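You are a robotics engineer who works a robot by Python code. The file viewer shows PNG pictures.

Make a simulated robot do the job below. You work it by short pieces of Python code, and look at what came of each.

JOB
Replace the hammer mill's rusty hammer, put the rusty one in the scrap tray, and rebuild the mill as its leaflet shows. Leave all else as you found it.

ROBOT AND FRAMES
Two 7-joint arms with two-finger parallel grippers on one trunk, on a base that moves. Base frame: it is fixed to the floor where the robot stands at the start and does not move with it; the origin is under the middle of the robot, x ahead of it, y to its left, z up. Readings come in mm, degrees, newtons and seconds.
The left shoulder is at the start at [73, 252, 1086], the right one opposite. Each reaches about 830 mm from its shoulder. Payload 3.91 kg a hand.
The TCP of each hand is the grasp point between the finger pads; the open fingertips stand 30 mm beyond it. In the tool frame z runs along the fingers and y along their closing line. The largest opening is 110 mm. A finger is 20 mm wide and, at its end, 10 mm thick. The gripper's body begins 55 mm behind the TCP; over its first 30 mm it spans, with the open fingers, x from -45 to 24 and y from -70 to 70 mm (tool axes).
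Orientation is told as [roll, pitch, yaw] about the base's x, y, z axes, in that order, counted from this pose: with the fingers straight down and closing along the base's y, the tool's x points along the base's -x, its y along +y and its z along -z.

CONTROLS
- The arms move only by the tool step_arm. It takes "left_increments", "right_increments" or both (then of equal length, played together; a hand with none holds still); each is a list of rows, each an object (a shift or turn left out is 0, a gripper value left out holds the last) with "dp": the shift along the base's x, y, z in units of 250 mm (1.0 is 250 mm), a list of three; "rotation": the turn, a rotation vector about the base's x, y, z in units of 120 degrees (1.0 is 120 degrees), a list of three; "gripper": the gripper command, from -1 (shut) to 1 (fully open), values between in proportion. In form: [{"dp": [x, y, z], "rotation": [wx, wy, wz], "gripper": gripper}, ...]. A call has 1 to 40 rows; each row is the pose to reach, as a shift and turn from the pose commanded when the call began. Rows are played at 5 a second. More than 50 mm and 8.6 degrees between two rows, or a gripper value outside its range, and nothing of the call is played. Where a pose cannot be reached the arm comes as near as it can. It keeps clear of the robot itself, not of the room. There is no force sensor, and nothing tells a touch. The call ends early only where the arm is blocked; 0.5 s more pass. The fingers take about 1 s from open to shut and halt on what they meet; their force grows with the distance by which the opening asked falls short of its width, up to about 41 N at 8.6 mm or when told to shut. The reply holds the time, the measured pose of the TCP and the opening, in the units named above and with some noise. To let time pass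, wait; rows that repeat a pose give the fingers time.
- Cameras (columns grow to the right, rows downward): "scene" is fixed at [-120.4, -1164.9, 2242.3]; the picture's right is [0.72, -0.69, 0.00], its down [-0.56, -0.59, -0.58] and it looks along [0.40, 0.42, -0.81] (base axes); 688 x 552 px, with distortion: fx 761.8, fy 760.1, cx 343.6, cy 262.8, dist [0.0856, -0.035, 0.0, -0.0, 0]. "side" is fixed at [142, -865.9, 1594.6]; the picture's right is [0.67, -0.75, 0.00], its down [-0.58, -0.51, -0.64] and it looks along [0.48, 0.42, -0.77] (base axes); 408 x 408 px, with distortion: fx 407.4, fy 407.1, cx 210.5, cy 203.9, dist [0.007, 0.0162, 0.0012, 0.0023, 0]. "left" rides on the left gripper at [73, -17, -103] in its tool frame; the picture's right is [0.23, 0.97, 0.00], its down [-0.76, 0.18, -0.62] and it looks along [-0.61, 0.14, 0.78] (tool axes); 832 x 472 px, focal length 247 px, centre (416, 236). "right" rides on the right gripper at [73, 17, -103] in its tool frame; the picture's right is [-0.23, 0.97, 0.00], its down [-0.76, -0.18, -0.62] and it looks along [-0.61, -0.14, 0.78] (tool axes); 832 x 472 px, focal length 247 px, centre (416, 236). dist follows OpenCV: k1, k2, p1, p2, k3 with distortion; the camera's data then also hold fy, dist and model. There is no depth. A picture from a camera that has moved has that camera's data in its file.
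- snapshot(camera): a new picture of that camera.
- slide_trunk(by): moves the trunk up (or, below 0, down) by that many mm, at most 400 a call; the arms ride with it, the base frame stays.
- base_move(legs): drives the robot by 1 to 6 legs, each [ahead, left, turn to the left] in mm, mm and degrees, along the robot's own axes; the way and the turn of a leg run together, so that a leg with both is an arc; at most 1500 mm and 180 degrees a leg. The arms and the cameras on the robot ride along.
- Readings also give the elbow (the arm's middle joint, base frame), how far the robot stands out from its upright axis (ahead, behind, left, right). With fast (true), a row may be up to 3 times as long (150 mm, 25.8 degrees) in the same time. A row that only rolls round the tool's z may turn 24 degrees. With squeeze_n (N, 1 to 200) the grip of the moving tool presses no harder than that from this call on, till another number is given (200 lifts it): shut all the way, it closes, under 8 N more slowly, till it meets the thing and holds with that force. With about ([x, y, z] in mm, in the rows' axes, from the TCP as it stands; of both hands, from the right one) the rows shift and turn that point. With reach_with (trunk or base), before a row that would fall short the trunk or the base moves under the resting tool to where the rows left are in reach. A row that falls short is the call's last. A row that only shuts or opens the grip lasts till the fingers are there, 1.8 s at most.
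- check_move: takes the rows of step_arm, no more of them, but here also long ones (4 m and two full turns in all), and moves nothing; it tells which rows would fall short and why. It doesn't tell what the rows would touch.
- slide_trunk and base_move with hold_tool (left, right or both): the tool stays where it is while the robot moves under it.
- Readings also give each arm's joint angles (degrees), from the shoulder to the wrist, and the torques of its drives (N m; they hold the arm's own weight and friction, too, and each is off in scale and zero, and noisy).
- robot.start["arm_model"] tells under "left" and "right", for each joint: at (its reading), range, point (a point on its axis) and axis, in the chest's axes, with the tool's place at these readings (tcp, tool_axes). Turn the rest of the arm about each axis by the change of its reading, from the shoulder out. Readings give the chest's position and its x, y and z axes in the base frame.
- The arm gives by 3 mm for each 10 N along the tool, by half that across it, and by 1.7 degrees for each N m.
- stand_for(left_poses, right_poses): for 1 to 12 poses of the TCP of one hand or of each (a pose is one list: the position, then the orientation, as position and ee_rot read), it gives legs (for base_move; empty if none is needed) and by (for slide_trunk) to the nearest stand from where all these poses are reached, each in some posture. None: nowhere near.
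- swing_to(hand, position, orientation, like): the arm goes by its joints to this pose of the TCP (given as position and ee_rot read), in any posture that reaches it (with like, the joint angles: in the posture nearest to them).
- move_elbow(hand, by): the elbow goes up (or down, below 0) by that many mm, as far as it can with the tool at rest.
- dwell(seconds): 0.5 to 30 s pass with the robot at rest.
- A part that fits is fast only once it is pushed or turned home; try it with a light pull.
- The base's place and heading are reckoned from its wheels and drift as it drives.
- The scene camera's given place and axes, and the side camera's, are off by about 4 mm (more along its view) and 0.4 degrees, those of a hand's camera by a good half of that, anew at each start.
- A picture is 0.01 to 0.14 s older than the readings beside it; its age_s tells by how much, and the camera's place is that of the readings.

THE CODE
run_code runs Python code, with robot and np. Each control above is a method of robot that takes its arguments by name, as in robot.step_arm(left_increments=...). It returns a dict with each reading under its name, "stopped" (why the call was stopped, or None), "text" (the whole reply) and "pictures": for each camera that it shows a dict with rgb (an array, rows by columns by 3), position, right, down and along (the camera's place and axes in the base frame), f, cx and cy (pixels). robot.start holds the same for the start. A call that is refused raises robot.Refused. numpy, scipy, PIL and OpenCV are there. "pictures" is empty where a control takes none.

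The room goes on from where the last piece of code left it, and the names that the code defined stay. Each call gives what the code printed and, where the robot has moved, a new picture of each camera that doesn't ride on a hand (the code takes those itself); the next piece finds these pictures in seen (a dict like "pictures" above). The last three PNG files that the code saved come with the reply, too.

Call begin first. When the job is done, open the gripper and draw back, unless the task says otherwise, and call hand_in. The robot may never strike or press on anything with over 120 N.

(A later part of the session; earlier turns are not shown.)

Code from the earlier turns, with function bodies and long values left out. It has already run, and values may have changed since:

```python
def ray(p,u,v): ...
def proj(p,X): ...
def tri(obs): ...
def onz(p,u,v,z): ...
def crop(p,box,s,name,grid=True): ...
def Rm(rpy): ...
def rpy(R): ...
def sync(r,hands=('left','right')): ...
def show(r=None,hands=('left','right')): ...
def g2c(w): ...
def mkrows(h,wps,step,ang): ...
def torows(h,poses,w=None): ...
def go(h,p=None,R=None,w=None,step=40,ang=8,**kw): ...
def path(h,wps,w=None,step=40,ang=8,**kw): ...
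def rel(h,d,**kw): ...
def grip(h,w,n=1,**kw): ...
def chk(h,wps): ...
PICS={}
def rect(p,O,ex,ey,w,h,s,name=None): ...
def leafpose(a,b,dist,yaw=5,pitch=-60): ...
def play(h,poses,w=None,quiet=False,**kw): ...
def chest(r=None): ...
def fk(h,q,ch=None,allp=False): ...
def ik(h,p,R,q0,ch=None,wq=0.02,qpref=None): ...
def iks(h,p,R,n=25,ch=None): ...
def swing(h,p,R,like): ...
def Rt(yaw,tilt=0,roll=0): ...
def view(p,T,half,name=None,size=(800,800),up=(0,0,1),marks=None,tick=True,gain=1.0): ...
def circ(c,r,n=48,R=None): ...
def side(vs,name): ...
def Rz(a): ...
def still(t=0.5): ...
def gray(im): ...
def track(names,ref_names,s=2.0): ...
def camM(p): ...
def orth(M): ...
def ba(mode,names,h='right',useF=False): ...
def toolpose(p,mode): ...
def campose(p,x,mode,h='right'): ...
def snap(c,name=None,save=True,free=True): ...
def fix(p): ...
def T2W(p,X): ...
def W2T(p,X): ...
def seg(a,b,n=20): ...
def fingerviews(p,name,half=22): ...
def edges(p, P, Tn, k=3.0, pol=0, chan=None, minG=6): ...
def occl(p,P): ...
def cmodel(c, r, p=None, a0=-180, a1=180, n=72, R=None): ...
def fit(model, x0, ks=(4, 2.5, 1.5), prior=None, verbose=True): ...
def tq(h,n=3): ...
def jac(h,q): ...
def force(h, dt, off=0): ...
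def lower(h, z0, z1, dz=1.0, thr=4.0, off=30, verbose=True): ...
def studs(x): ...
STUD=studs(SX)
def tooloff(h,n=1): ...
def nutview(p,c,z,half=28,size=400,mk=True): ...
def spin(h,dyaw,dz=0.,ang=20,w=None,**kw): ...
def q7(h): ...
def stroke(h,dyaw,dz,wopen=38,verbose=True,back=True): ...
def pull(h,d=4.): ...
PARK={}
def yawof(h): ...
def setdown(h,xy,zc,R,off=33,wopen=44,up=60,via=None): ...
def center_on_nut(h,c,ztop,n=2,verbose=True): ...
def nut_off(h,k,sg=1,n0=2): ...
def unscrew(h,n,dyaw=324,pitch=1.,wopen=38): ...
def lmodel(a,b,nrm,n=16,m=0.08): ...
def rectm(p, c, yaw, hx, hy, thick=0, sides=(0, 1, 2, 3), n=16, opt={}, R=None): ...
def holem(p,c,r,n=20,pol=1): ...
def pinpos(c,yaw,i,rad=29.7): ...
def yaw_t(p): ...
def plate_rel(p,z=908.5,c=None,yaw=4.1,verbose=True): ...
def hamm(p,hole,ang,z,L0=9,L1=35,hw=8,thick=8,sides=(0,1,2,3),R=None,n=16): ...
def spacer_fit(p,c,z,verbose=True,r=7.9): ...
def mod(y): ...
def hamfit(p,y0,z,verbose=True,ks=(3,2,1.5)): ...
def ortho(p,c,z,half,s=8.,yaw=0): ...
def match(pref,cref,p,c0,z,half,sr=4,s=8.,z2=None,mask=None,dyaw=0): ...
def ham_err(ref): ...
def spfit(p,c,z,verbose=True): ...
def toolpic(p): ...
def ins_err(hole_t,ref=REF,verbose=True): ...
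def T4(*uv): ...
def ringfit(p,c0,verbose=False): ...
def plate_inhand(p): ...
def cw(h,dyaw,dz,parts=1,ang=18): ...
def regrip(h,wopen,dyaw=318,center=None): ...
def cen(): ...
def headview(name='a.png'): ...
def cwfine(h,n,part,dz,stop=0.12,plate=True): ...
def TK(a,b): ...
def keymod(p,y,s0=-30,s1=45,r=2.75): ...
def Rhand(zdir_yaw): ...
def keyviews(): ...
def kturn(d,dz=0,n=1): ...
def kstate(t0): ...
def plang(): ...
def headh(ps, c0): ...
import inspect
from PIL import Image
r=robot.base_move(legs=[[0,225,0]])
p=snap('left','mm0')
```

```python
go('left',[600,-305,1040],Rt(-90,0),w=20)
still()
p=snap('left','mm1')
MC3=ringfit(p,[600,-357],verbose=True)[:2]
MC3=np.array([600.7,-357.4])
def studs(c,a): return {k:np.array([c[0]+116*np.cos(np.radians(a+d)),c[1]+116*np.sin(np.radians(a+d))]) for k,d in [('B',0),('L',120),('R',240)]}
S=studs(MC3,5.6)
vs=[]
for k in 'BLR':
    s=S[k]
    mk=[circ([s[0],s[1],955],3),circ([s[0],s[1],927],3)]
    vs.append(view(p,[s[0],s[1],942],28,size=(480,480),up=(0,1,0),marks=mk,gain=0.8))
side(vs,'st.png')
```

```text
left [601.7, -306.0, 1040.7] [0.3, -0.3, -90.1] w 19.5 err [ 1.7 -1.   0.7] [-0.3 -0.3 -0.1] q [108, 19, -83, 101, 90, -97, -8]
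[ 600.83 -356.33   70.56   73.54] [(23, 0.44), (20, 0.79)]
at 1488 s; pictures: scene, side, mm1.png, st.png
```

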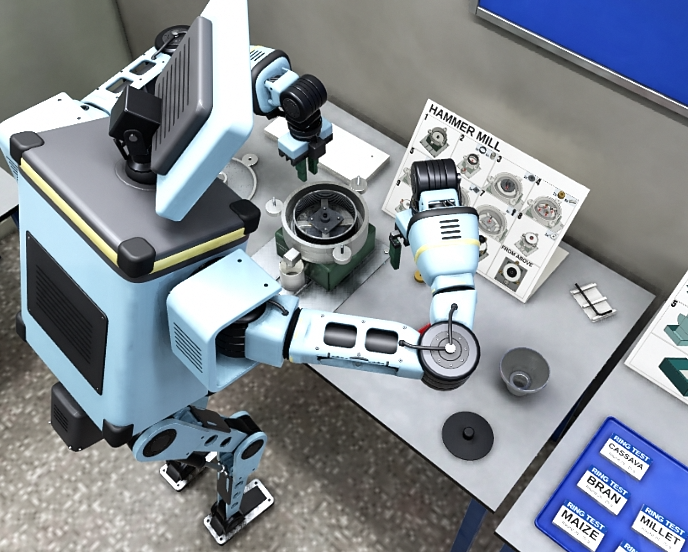

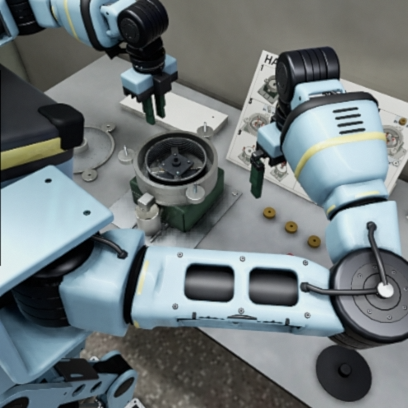

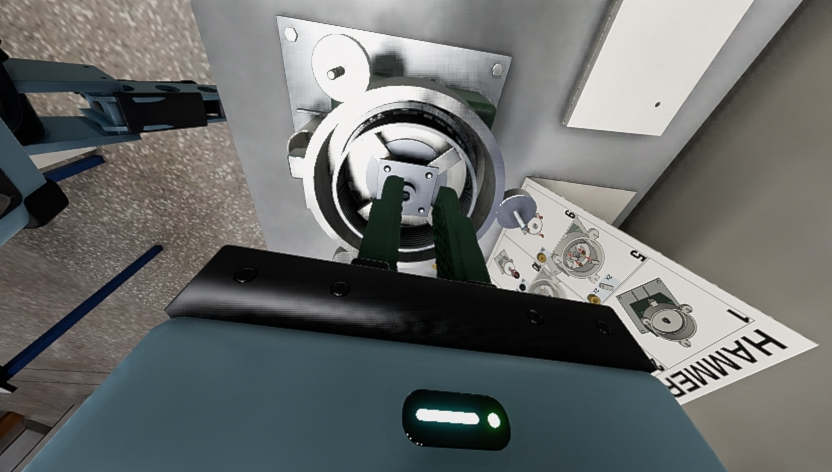

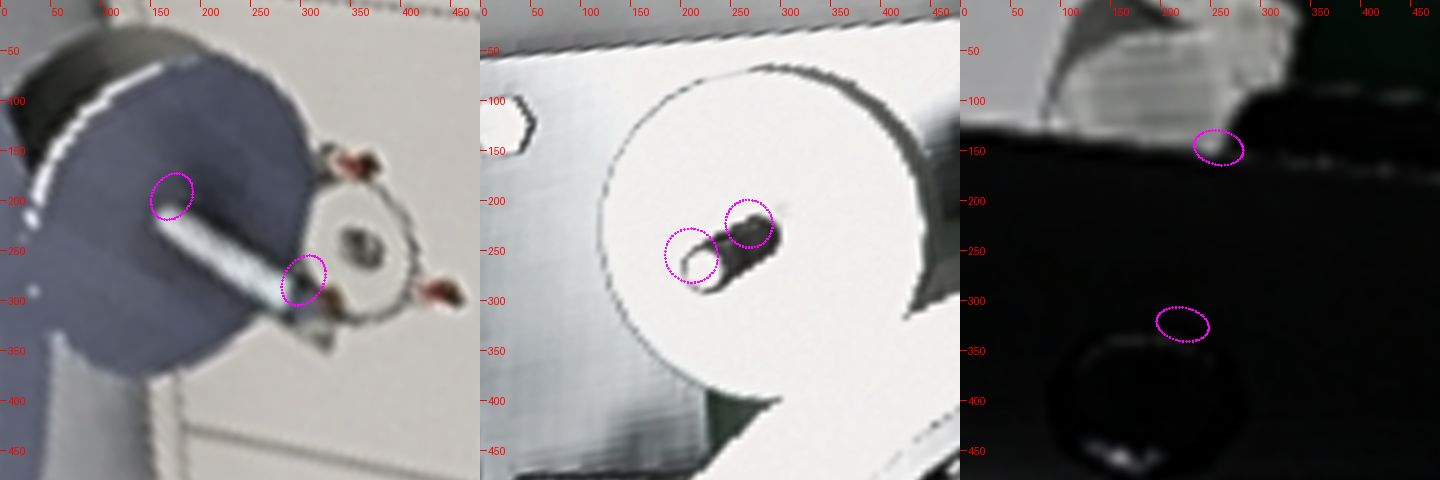

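```python
go('left',[660,-345,1040],Rt(-90,0),quiet=True); still()
p2=snap('left','mm2',save=False)
go('left',[560,-290,1030],Rt(-90,0),quiet=True); still()
p3=snap('left','mm3',save=False)
go('left',[540,-150,1100],Rt(-90,0),quiet=True)
go('right',[600,-600,1030],Rt(90,30),quiet=True)
go('right',[600,-600,985],Rt(90,55)); still()
p4=snap('right','mm4')
vs=[]
for pp,k in [(p2,'B'),(p3,'L'),(PICS['mm0'],'R'),(p4,'B'),(p4,'L'),(p4,'R')]:
    s=S[k]
    mk=[circ([s[0],s[1],955],3),circ([s[0],s[1],927],3),circ([s[0],s[1],927],20)]
    vs.append(view(pp,[s[0],s[1],942],30,size=(480,480),up=(0,1,0) if pp is not p4 else (0,0,1),marks=mk,gain=0.9))
side(vs[:3],'st.png'); side(vs[3:],'st2.png')
```

```text
right [598.5, -604.4, 984.3] [-0.1, -55.0, 89.9] w 110.1 err [-1.5 -4.4 -0.7] [-0.  -0.1 -0.2] q [69, 68, -59, 103, 127, -63, -74]
at 1495 s; pictures: scene, side, mm4.png, st.png, st2.png
```

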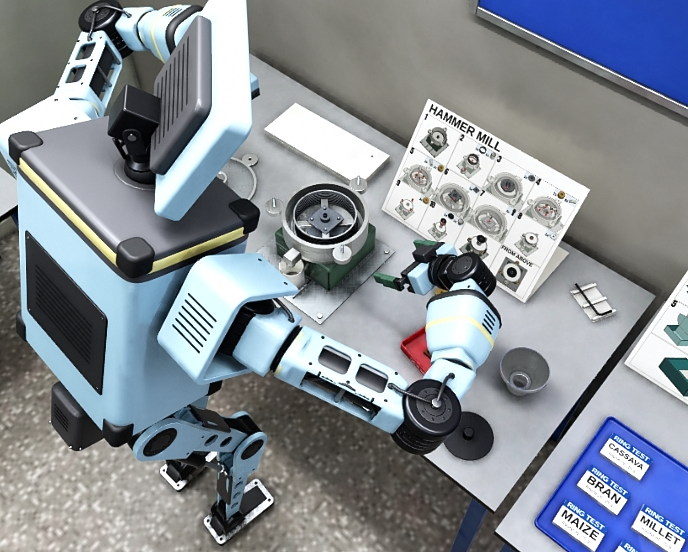

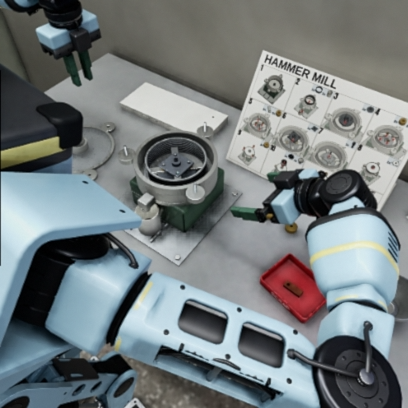

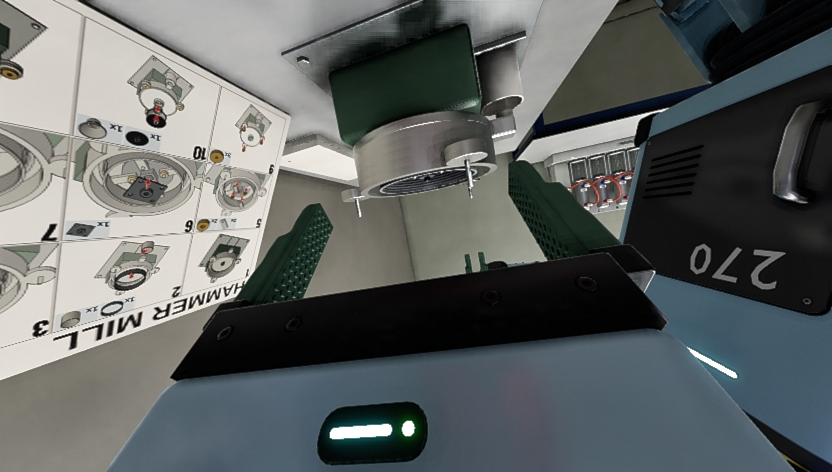

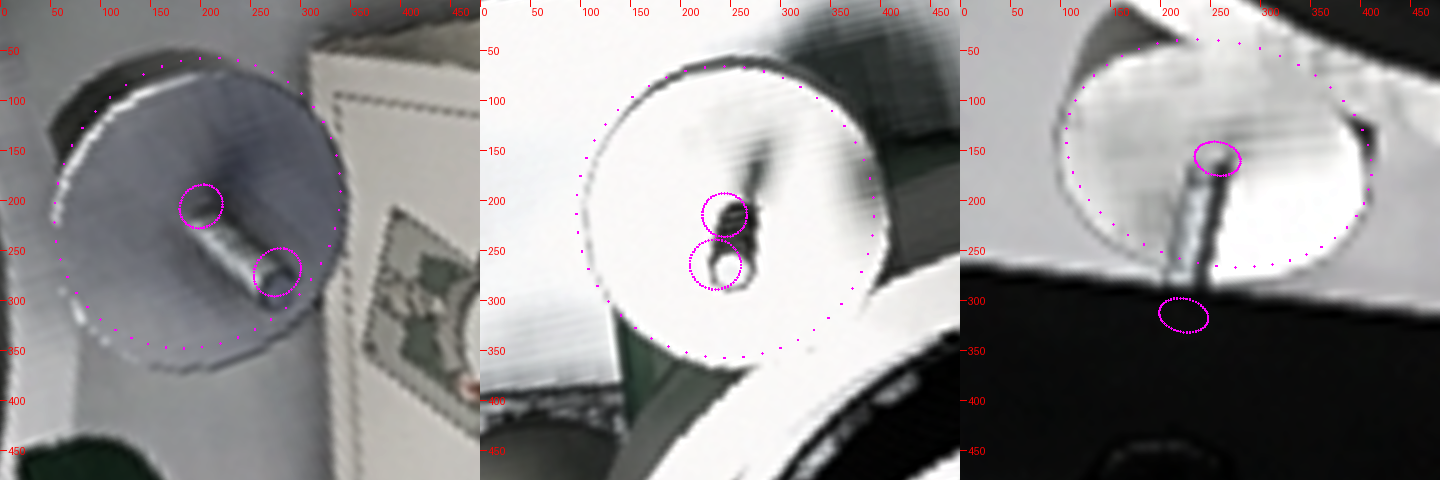

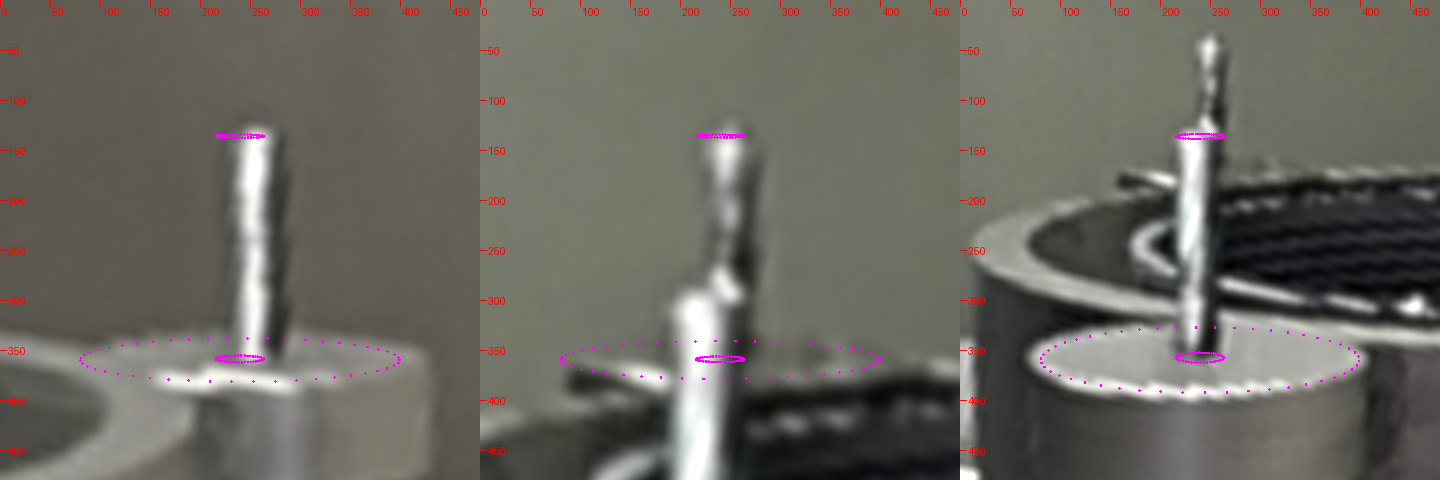

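```python
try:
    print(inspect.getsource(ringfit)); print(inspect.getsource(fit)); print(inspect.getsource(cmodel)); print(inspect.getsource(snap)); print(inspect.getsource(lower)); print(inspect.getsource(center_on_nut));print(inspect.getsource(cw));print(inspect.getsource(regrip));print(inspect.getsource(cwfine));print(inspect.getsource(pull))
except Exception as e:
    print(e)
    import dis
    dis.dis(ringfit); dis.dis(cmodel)
```

```text
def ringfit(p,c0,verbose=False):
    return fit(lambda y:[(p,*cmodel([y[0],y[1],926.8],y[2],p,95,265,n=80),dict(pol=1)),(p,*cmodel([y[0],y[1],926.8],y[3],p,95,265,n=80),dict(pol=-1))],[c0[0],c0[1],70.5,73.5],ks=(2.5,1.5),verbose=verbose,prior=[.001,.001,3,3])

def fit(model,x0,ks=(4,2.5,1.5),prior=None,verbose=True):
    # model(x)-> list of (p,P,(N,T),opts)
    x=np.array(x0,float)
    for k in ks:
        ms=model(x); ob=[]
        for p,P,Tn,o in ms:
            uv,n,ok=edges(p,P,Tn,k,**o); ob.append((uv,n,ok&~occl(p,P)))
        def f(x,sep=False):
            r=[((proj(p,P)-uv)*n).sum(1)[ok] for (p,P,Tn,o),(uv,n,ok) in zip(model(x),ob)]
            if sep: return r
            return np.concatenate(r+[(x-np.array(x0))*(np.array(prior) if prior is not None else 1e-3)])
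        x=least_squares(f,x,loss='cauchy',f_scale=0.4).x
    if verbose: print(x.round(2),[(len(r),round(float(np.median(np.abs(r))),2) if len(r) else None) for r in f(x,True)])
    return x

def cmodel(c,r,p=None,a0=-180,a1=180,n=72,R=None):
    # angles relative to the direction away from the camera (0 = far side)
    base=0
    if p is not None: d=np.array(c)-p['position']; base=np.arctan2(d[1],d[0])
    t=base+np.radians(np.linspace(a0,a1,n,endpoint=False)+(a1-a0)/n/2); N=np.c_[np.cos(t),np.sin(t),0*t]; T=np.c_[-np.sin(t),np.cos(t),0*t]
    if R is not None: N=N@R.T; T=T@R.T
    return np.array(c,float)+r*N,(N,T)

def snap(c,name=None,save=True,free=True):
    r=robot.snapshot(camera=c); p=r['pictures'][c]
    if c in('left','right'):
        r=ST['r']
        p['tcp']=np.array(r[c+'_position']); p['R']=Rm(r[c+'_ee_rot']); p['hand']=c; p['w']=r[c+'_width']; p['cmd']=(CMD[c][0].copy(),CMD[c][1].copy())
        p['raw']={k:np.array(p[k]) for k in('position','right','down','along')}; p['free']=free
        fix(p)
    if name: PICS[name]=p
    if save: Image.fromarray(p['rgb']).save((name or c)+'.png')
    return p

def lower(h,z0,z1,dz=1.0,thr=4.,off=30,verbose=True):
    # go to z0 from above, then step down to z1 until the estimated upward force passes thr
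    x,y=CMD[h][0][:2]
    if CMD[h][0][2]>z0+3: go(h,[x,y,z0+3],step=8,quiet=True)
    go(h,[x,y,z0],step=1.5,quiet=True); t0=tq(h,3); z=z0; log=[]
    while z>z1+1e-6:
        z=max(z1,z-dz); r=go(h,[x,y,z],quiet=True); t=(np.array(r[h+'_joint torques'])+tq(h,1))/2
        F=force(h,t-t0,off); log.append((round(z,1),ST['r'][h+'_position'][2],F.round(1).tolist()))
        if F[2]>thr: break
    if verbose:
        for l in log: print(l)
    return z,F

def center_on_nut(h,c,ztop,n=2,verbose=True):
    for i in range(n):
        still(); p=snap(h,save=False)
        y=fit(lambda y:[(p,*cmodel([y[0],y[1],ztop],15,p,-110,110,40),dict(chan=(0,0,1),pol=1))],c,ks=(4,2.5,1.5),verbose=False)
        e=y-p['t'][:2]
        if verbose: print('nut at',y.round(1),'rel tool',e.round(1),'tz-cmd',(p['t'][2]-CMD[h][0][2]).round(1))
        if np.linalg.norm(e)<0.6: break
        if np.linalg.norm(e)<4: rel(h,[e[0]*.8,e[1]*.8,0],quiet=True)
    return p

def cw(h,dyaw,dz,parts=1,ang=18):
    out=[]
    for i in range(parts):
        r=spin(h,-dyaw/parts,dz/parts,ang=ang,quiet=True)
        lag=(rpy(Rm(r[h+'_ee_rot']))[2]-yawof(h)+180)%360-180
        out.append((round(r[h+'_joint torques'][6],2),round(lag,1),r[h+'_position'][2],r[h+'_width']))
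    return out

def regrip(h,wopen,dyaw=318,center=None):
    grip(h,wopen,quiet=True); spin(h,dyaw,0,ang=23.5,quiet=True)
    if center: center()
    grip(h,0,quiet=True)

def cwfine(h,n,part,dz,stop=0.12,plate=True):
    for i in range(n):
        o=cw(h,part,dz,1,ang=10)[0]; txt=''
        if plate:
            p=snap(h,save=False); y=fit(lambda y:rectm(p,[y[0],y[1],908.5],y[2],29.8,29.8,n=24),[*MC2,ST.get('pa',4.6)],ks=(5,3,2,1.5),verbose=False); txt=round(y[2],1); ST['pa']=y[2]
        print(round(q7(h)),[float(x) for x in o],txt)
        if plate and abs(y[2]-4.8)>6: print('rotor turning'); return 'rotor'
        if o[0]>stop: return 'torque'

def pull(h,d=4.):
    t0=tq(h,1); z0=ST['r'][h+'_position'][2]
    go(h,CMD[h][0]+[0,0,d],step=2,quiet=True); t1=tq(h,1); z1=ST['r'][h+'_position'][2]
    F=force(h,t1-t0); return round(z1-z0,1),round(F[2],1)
at 1495 s; pictures: none, as the robot has not moved
```

```python
S0={'B':[716,-348.3],'L':[534.8,-264],'R':[552.5,-464]}
res={}
for n,ks in [('mm0','BR'),('mm1','BL'),('mm2','B'),('mm3','BL')]:
    p=PICS[n]
    c=ringfit(p,[600.7,-357.4])[:2]
    for k in ks:
        y=fit(lambda y:[(p,*cmodel([y[0],y[1],927],y[2],p,-100,100,50),dict())],[*S0[k],20.7],ks=(3,2,1.5),prior=[.001,.001,1],verbose=False)
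        d=y[:2]-c
        print(n,k,y.round(1),'ring',c.round(1),'r,a',np.linalg.norm(d).round(1),np.degrees(np.arctan2(d[1],d[0])).round(1))
for n in ['cvg0','cvg1','cvg2','cvpark_held','cvpark_open']:
    p=PICS[n]; print(n,p['t'].round(1),np.round(rpy(p['Rt']),1),p['w'])
```

```text
mm0 B [ 716.2 -350.3   21.3] ring [ 600.7 -357.4] r,a 115.7 3.6
mm0 R [ 552.8 -464.2   20.7] ring [ 600.7 -357.4] r,a 117.0 -114.2
mm1 B [ 716.8 -349.4   20.6] ring [ 601.3 -357.1] r,a 115.8 3.8
mm1 L [ 535.  -264.4   20.8] ring [ 601.3 -357.1] r,a 113.9 125.6
mm2 B [ 716.5 -348.6   21. ] ring [ 601.4 -357.4] r,a 115.4 4.4
mm3 B [ 716.3 -348.3   20.6] ring [ 600.4 -354.5] r,a 116.1 3.1
mm3 L [ 534.7 -264.1   20.4] ring [ 600.4 -354.5] r,a 111.8 126.0
cvg0 [ 599.5 -354.4  968.9] [ -0.2   0.  -90.1] 51.0
cvg1 [ 601.  -353.9  987. ] [ -0.2  -0.1 -90.1] 51.0
cvg2 [ 601.1 -353.7  999. ] [ -0.2   0.  -90. ] 51.0
cvpark_held [543.2 -10.5 822. ] [ -0.2  -0.  -90.1] 51.0
cvpark_open [543.3 -10.5 822.1] [ -0.2  -0.  -90.1] 70.5
at 1495 s; pictures: none, as the robot has not moved
```

```python
MC3=np.array([601.3,-359.1]); SA=5.1; S=studs(MC3,SA); print(S)
go('left',[545,-15,1000],Rt(-90,0),w=70,quiet=True)
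go('left',[545,10,930],Rt(-90,0)); still()
p=snap('left','cw0')
```

```text
{'B': array([ 716.84076359, -348.78826156]), 'L': array([ 534.59939076, -264.19463278]), 'R': array([ 552.45984565, -464.31710566])}
left [545.5, 9.3, 931.7] [-0.1, -0.1, -90.1] w 69.6 err [ 0.5 -0.7  1.7] [-0.1  0.1 -0.1] q [89, 73, -82, 122, 79, -83, -40]
at 1498 s; pictures: scene, side, cw0.png
```

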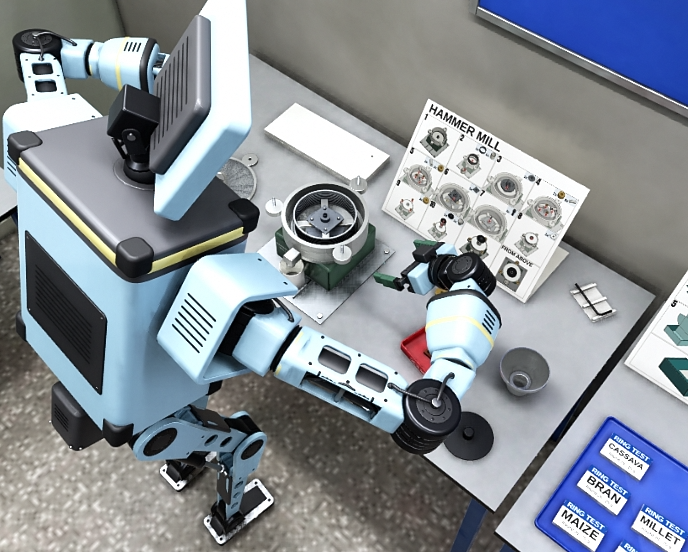

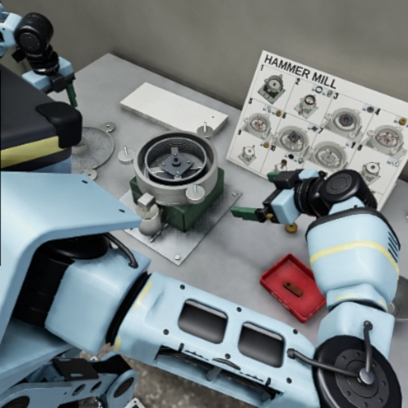

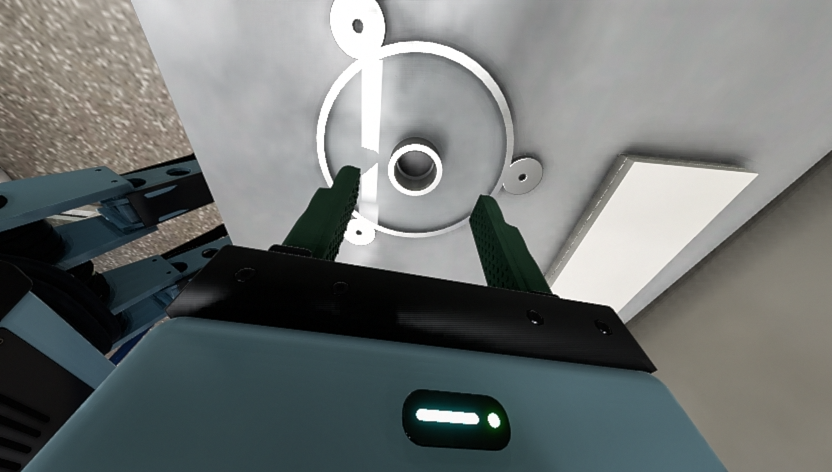

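```python
p=PICS['cw0']
zt=789.0
H0=[onz(p,u,v,zt) for u,v in [(522.5,177),(358,25.5),(359,233)]]
print(np.round(H0,1), onz(p,415,168,809.7))
c=np.mean(H0,0)[:2]
def covm(y,p):
    Sx=studs(y[:2],y[2]); 
    return [holem(p,[*Sx[k],y[3]],y[4],n=20,pol=1) for k in 'BLR']
y=fit(lambda y:covm(y,p),[*c,5.1,zt,4.2],ks=(3,2,1.5),prior=[.001,.001,.001,.05,.3])
yc=fit(lambda y:[(p,*cmodel([y[0],y[1],809.7],y[2],p,-100,100,40),dict(pol=-1)),(p,*cmodel([y[0],y[1],809.7],y[3],p,-180,180,40),dict(pol=1))],[*c,26,20],ks=(3,2,1.5))
vs=[]
Sx=studs(y[:2],y[2])
for k in 'BLR':
    vs.append(view(p,[*Sx[k],y[3]],25,size=(480,480),up=(0,1,0),marks=[circ([*Sx[k],y[3]],y[4])],gain=0.9))
side(vs,'st.png')
```

```text
[[ 663.    -4.6  789. ]
 [ 482.3   79.8  789. ]
 [ 499.8 -119.8  789. ]] [547.5 -11.9 809.7]
[547.9  -15.41   4.97 786.72   3.86] [(20, 0.25), (20, 0.28), (20, 0.31)]
[547.97 -15.26  26.09  20.5 ] [(40, 0.08), (40, 0.08)]
at 1498 s; pictures: st.png
```

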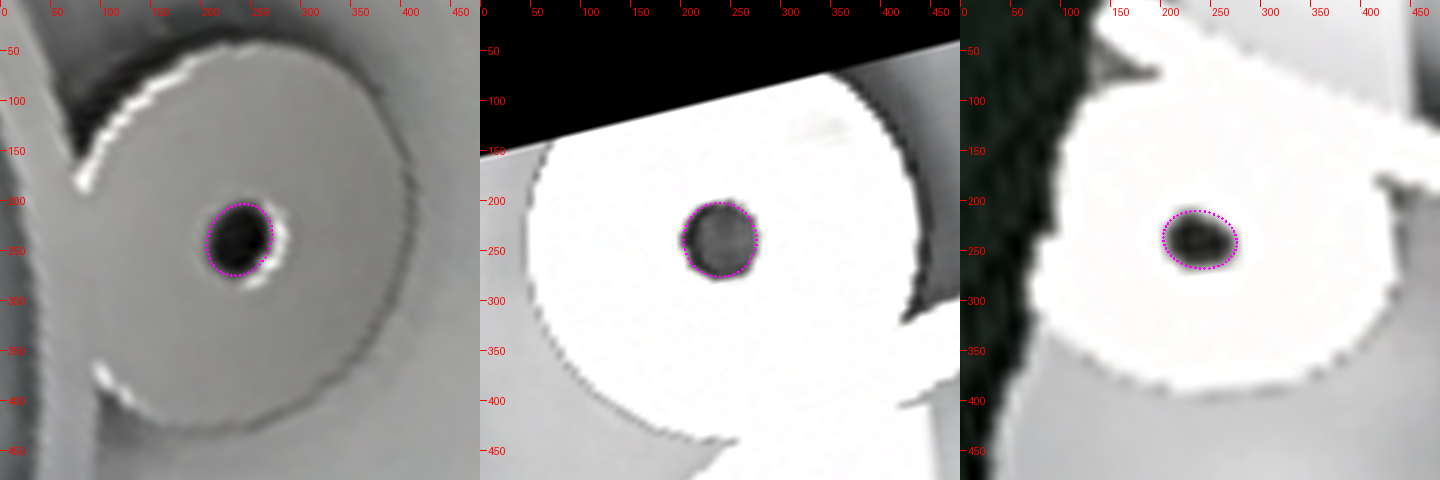

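```python
go('left',[548,-15.5,880],Rt(-90,0),step=20,quiet=True)
go('left',[548,-15.5,835],step=15,quiet=True)
go('left',[548,-15.5,821],step=5); still()
def collar(p,c,z,verbose=True):
    return fit(lambda y:[(p,*cmodel([y[0],y[1],z],y[2],p,-60,60,30),dict(pol=-1)),(p,*cmodel([y[0],y[1],z],y[3],p,-180,180,40),dict(pol=1))],[*c,26.1,20.5],ks=(3,2,1.5),verbose=verbose)
p=snap('left','cw1'); yc=collar(p,[548,-15.3],809.7); print(p['t'],np.round(rpy(p['Rt']),2), yc[:2]-p['t'][:2])
```

```text
left [546.8, -17.6, 821.9] [-0.1, -0.1, -90.1] w 69.6 err [-1.2 -2.1  0.9] [-0.1  0.1 -0.1] q [81, 64, -90, 114, 67, -72, -36]
[547.82 -15.96  26.05  20.66] [(23, 0.17), (29, 0.07)]
[547.96272239 -17.23900634 822.32788321] [ -0.07  -0.04 -90.09] [-0.13921059  1.28193863]
at 1502 s; pictures: scene, side, cw1.png
```

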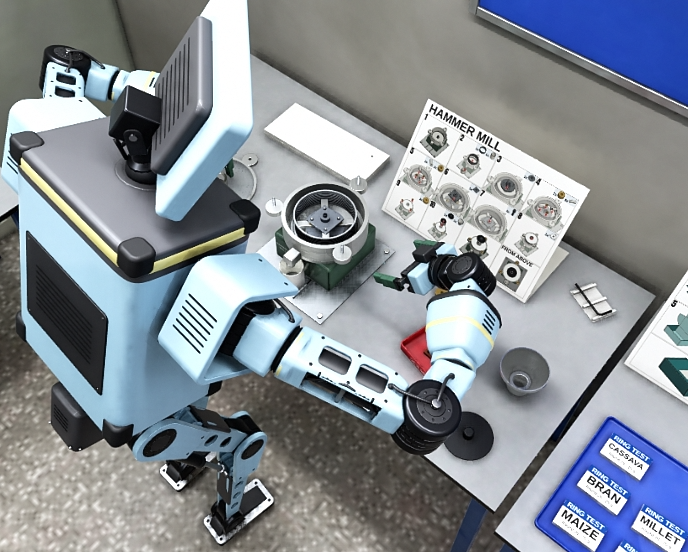

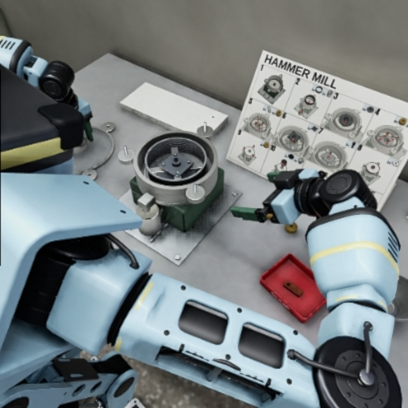

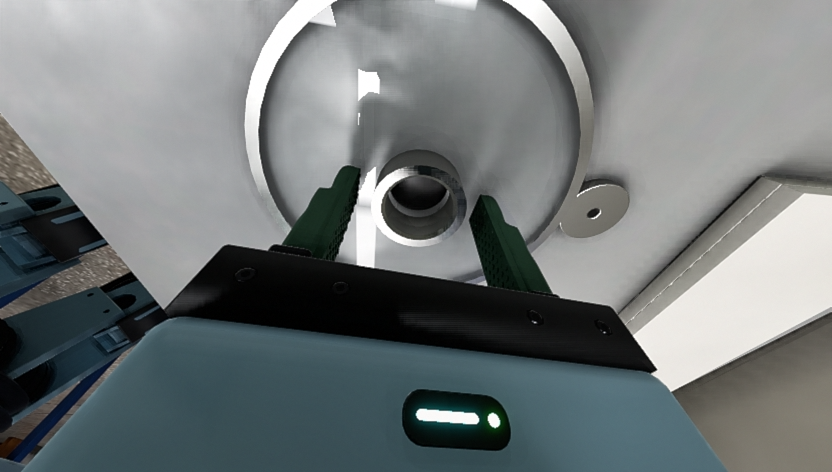

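```python
go('left',[548,-14.8,821],quiet=True)
grip('left',54,squeeze_n=200,quiet=True); grip('left',0,squeeze_n=200); still()
p=snap('left','cw2',save=False)
rel('left',[0,0,15],step=5,quiet=True); rel('left',[0,0,60],step=15); still()
p=snap('left','cw3')
def inhand(p,verbose=True):
    # work in a frame: world-aligned for yaw -90, origin at the TCP
    q=toolpic(p); Rw=Rt(-90,0)
    q['position']=Rw@q['position']
    for k in('right','down','along'): q[k]=Rw@q[k]
    q['Rt']=Rw
    yc=collar(q,[0,1],-12.6,verbose)
    yb=fit(lambda y:[holem(q,[y[0],y[1],-35.5],y[2],n=20,pol=1)],[115.5,11.5,3.9],ks=(3,2,1.5),verbose=verbose)
    yo=fit(lambda y:[(q,*cmodel([y[0],y[1],-35.5],y[2],q,-100,100,n=40),dict())],[yb[0],yb[1],20.7],ks=(2,1.5),verbose=verbose,prior=[.001,.001,2])
    return yc,yb,yo
for n in ['cvg1','cvpark_held','cw2','cw3']:
    print(n); inhand(PICS[n])
```

```text
left [547.2, -16.8, 821.3] [0.0, -0.1, -90.1] w 51.4 err [-0.8 -2.   0.3] [-0.1  0.  -0.1] q [81, 65, -90, 115, 67, -72, -36]
left [550.4, -16.8, 898.3] [0.0, -0.1, -90.1] w 51.4 err [ 2.4 -2.   2.3] [-0.1  0.  -0.1] q [88, 68, -87, 120, 75, -80, -36]
cvg1
[ 0.24 -0.01 26.81 21.04] [(21, 0.33), (37, 0.1)]
[117.6   11.58   3.95] [(15, 0.05)]
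[118.15  11.49  21.23] [(39, 0.1)]
cvpark_held
[ 0.19 -0.02 26.54 21.02] [(22, 0.11), (28, 0.06)]
[117.8   11.57   3.75] [(20, 0.12)]
[118.16  11.51  21.26] [(40, 0.09)]
cw2
[-0.13  0.53 26.01 20.63] [(24, 0.17), (29, 0.09)]
[115.51  10.52   3.72] [(20, 0.12)]
[115.82  10.4   20.9 ] [(40, 0.1)]
cw3
[-0.12  0.54 26.04 20.62] [(19, 0.23), (29, 0.07)]
[115.51  10.53   3.7 ] [(20, 0.12)]
[115.82  10.48  20.93] [(37, 0.08)]
at 1507 s; pictures: scene, side, cw3.png
```

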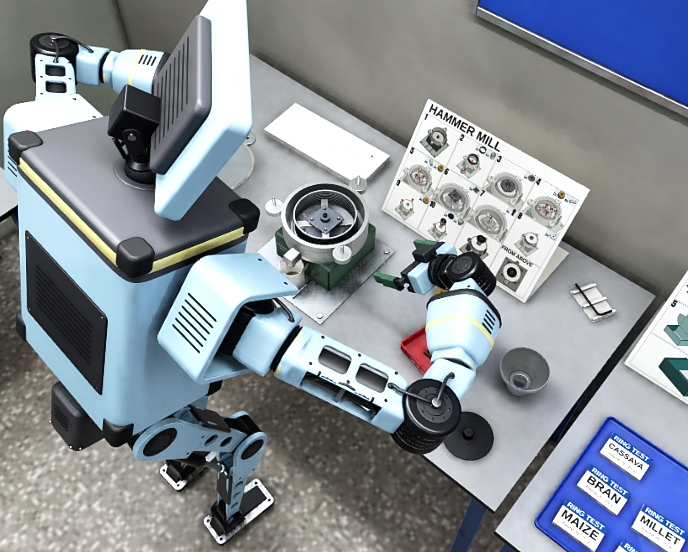

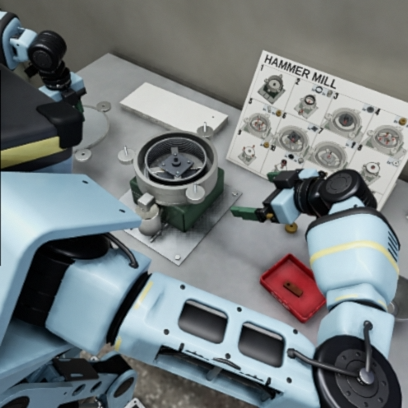

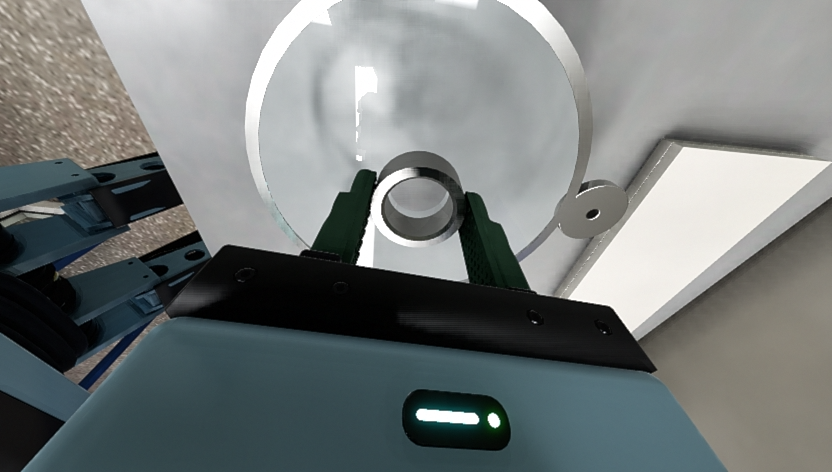

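```python
path('left',[([548,-15,1050],Rt(-90,0)),([601.3,-359.3,1050],Rt(-89.8,0))],step=30,quiet=True)
go('left',[601.3,-359.3,1015],step=10,quiet=True)
go('left',[601.3,-359.3,1004],step=3); still()
p=snap('left','cw4'); pr=snap('right','cw4r',save=False)
print(p['t'],np.round(rpy(p['Rt']),2))
vs=[view(p,[*S['B'],958],25,size=(480,480),up=(0,1,0),gain=1.0)]
for k in 'BR': vs.append(view(pr,[*S[k],955],30,size=(480,480)))
side(vs,'st.png')
```

```text
left [601.8, -360.1, 1005.1] [0.0, -0.1, -90.1] w 51.4 err [ 0.5 -0.8  1.1] [-0.1 -0.  -0.3] q [104, 10, -85, 94, 85, -95, -6]
[ 601.94222378 -359.84174793 1006.40748218] [  0.    -0.02 -90.06]
at 1514 s; pictures: scene, side, cw4.png, st.png
```

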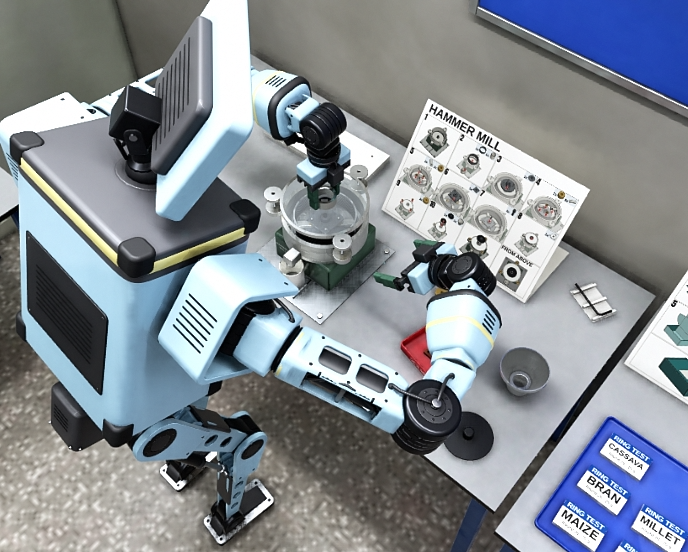

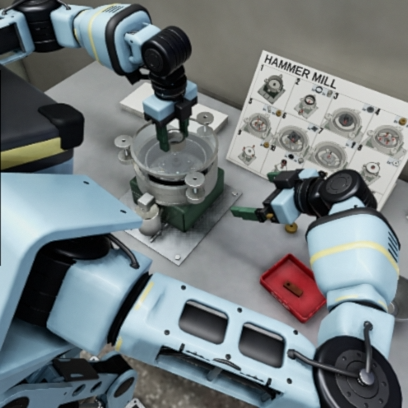

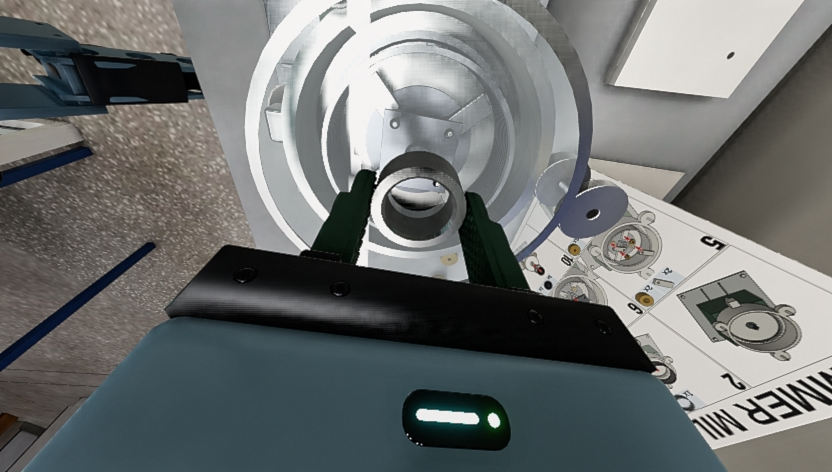

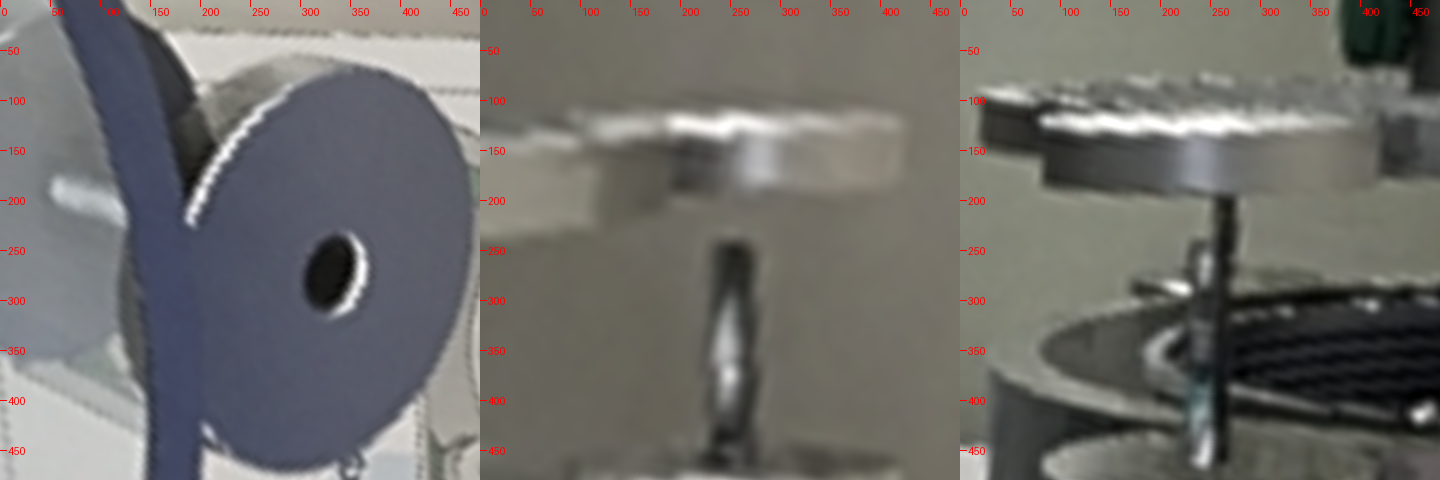

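```python
go('left',[600.7,-359.2,1001],Rt(-89.6,0),step=3,quiet=True)
z,F=lower('left',999,988,dz=1.0,thr=4,off=40)
print(z,F)
p=snap('left','cw5'); pr=snap('right','cw5r',save=False)
print(p['t'],np.round(rpy(p['Rt']),2))
vs=[view(p,[*S['B'],955],25,size=(480,480),up=(0,1,0),gain=1.0)]
for k in 'BR': vs.append(view(pr,[*S[k],955],30,size=(480,480)))
side(vs,'st.png')
```

```text
(998.0, 999.1, [-0.1, 0.3, 0.1])
(997.0, 998.2, [0.0, 0.1, 0.3])
(996.0, 997.9, [-0.3, 0.2, 0.5])
(995.0, 996.7, [0.4, 0.5, 0.3])
(994.0, 996.3, [-0.0, 0.7, 0.6])
(993.0, 993.8, [-0.1, 0.4, -0.1])
(992.0, 992.4, [-0.5, 0.5, 0.4])
(991.0, 992.1, [-0.6, 0.4, 0.9])
(990.0, 992.7, [-0.6, 0.4, 0.2])
(989.0, 990.1, [-0.3, 0.1, 0.0])
(988, 989.8, [-0.5, 0.4, 0.7])
988 [-0.50355834  0.35930154  0.73046696]
[ 601.79156934 -359.94209409  989.93255579] [ -0.09   0.   -89.68]
at 1527 s; pictures: scene, side, cw5.png, st.png
```

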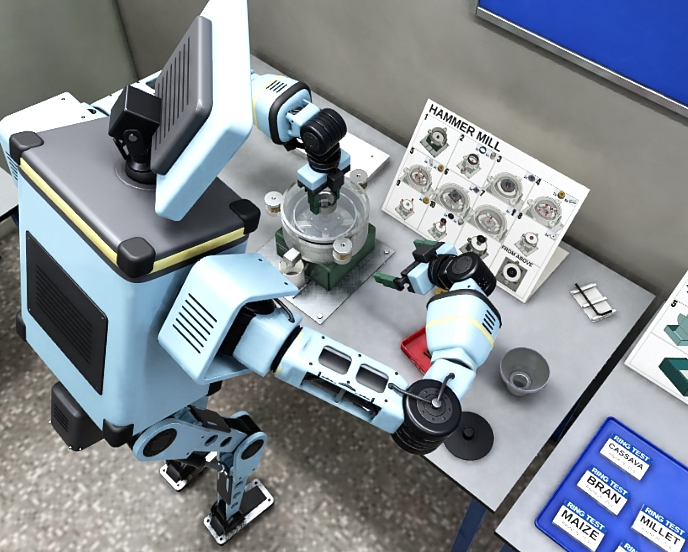

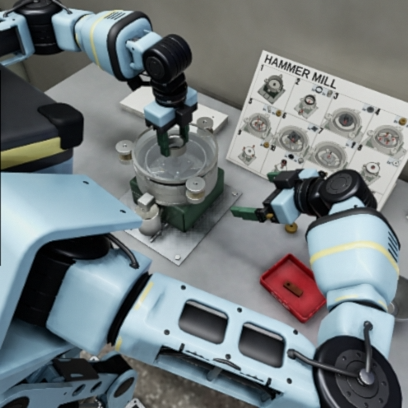

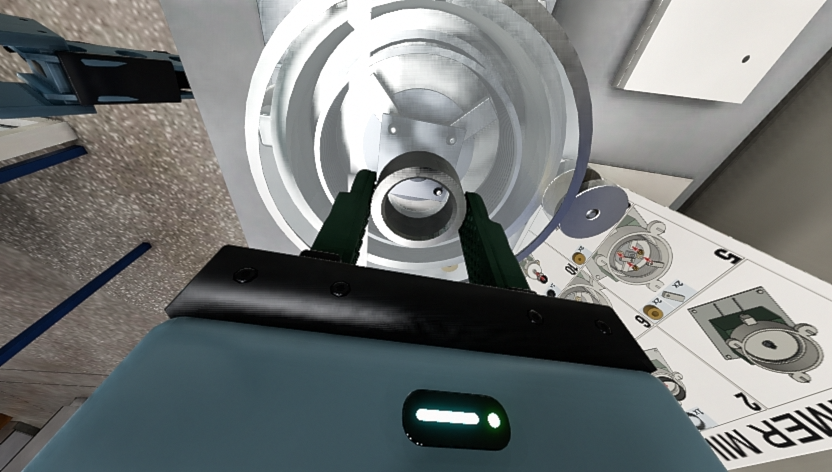

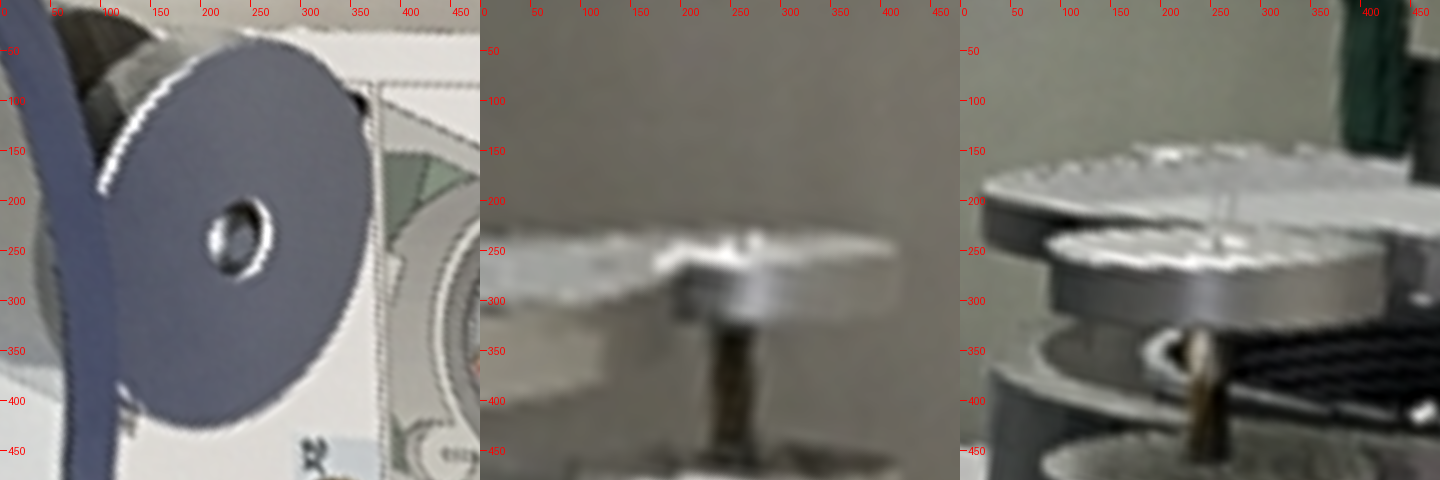

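```python
z,F=lower('left',986,974,dz=2.0,thr=4,off=40)
if z<=974:
    z,F=lower('left',973,963,dz=1.0,thr=6,off=40)
print(z,F)
p=snap('left','cw6'); pr=snap('right','cw6r',save=False)
print(p['t'],np.round(rpy(p['Rt']),2))
vs=[view(p,[*S['B'],940],25,size=(480,480),up=(0,1,0),gain=1.0)]
for k in 'BR': vs.append(view(pr,[*S[k],940],30,size=(480,480)))
side(vs,'st.png')
```

```text
(984.0, 986.2, [-0.4, 0.2, 0.3])
(982.0, 983.3, [-0.5, 0.2, 0.4])
(980.0, 983.1, [-0.7, 0.1, 0.8])
(978.0, 979.6, [-0.5, 0.2, -0.0])
(976.0, 976.6, [0.2, 0.6, 0.6])
(974, 976.4, [-0.1, 0.1, 0.1])
(972.0, 972.5, [-0.3, -0.4, 0.1])
(971.0, 972.1, [-0.4, -0.2, 0.3])
(970.0, 973.1, [-0.1, -0.7, -0.2])
(969.0, 971.1, [-0.4, -0.5, -0.4])
(968.0, 971.3, [-0.3, -0.4, 0.9])
(967.0, 971.3, [0.7, 0.2, 2.4])
(966.0, 971.3, [-0.4, 0.5, 6.1])
966.0 [-0.36068354  0.51700472  6.07006004]
[ 601.1408952  -360.07954578  971.07990044] [ -0.08   0.05 -89.79]
at 1544 s; pictures: scene, side, cw6.png, st.png
```

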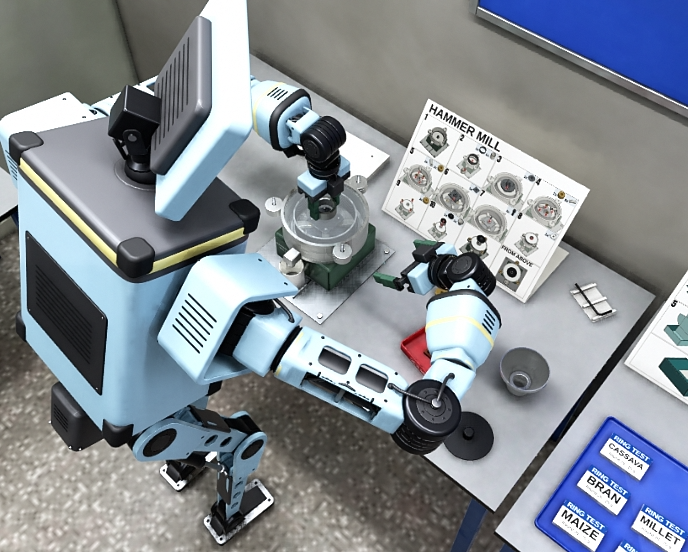

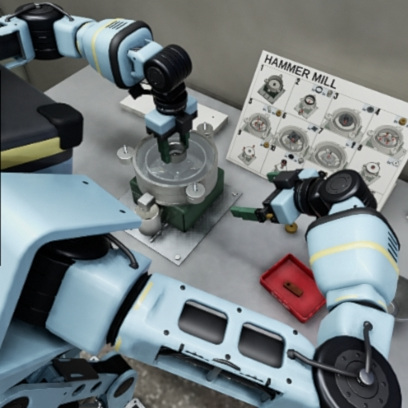

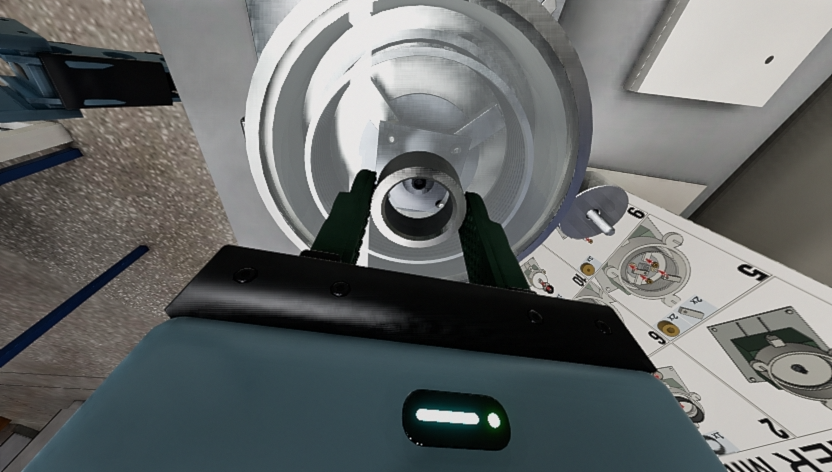

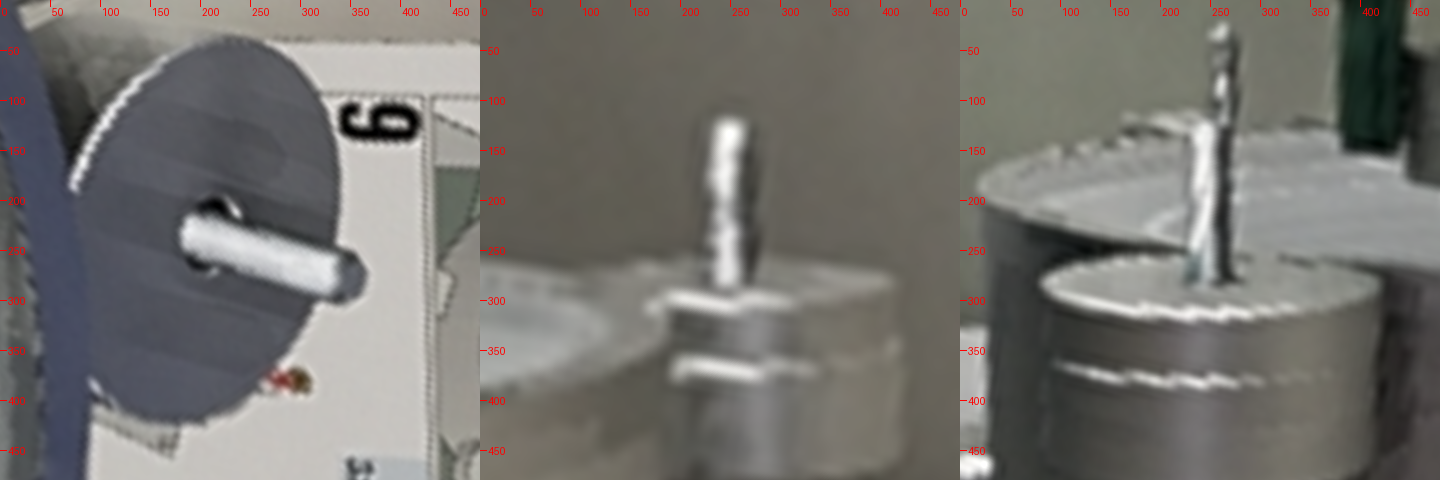

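```python
go('left',[600.7,-359.2,968],quiet=True)
grip('left',72,quiet=True)
rel('left',[0,0,70],step=15,quiet=True)
go('left',[560,-130,1080],Rt(-90,0),quiet=True)
go('right',[620,-630,1020],Rt(70,10),quiet=True)
go('right',[690,-632,900],Rt(0,0),w=44,squeeze_n=200)
still()
p=snap('right','nt0')
def old2new(x):
    d=np.array(x[:2],float)-[600.2,-352.9]; return MC3+Rz(-0.8)[:2,:2]@d
NP={}
for k in 'RBL':
    c=old2new(PARK[k][0])
    y=fit(lambda y:[(p,*cmodel([y[0],y[1],794],15,p,-110,110,40),dict(chan=(0,0,1),pol=1))],c,ks=(5,3,1.5),verbose=True)
    NP[k]=y; print(k,c.round(1),y.round(1))
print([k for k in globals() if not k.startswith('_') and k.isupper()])
```

```text
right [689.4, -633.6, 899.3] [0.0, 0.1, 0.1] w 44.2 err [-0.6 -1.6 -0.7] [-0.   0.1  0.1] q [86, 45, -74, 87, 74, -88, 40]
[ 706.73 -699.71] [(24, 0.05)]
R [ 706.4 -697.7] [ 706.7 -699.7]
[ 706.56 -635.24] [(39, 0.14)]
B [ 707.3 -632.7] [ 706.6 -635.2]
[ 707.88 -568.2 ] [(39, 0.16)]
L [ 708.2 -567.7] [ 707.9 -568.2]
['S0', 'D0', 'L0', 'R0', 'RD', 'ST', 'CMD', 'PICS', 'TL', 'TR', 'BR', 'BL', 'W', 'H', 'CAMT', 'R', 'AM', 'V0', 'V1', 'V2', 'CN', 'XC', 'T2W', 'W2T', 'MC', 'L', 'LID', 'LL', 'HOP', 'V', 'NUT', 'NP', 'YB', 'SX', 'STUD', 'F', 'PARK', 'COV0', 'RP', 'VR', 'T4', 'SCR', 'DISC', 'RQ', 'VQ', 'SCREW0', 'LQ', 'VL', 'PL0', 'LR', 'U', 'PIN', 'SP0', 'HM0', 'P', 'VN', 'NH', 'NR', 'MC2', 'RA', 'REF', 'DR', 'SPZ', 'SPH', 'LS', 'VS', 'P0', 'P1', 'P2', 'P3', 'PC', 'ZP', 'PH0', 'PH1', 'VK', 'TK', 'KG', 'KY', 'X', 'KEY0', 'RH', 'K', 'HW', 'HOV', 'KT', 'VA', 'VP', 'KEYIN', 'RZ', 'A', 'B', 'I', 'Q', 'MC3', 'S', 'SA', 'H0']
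at 1553 s; pictures: scene, side, nt0.png
```

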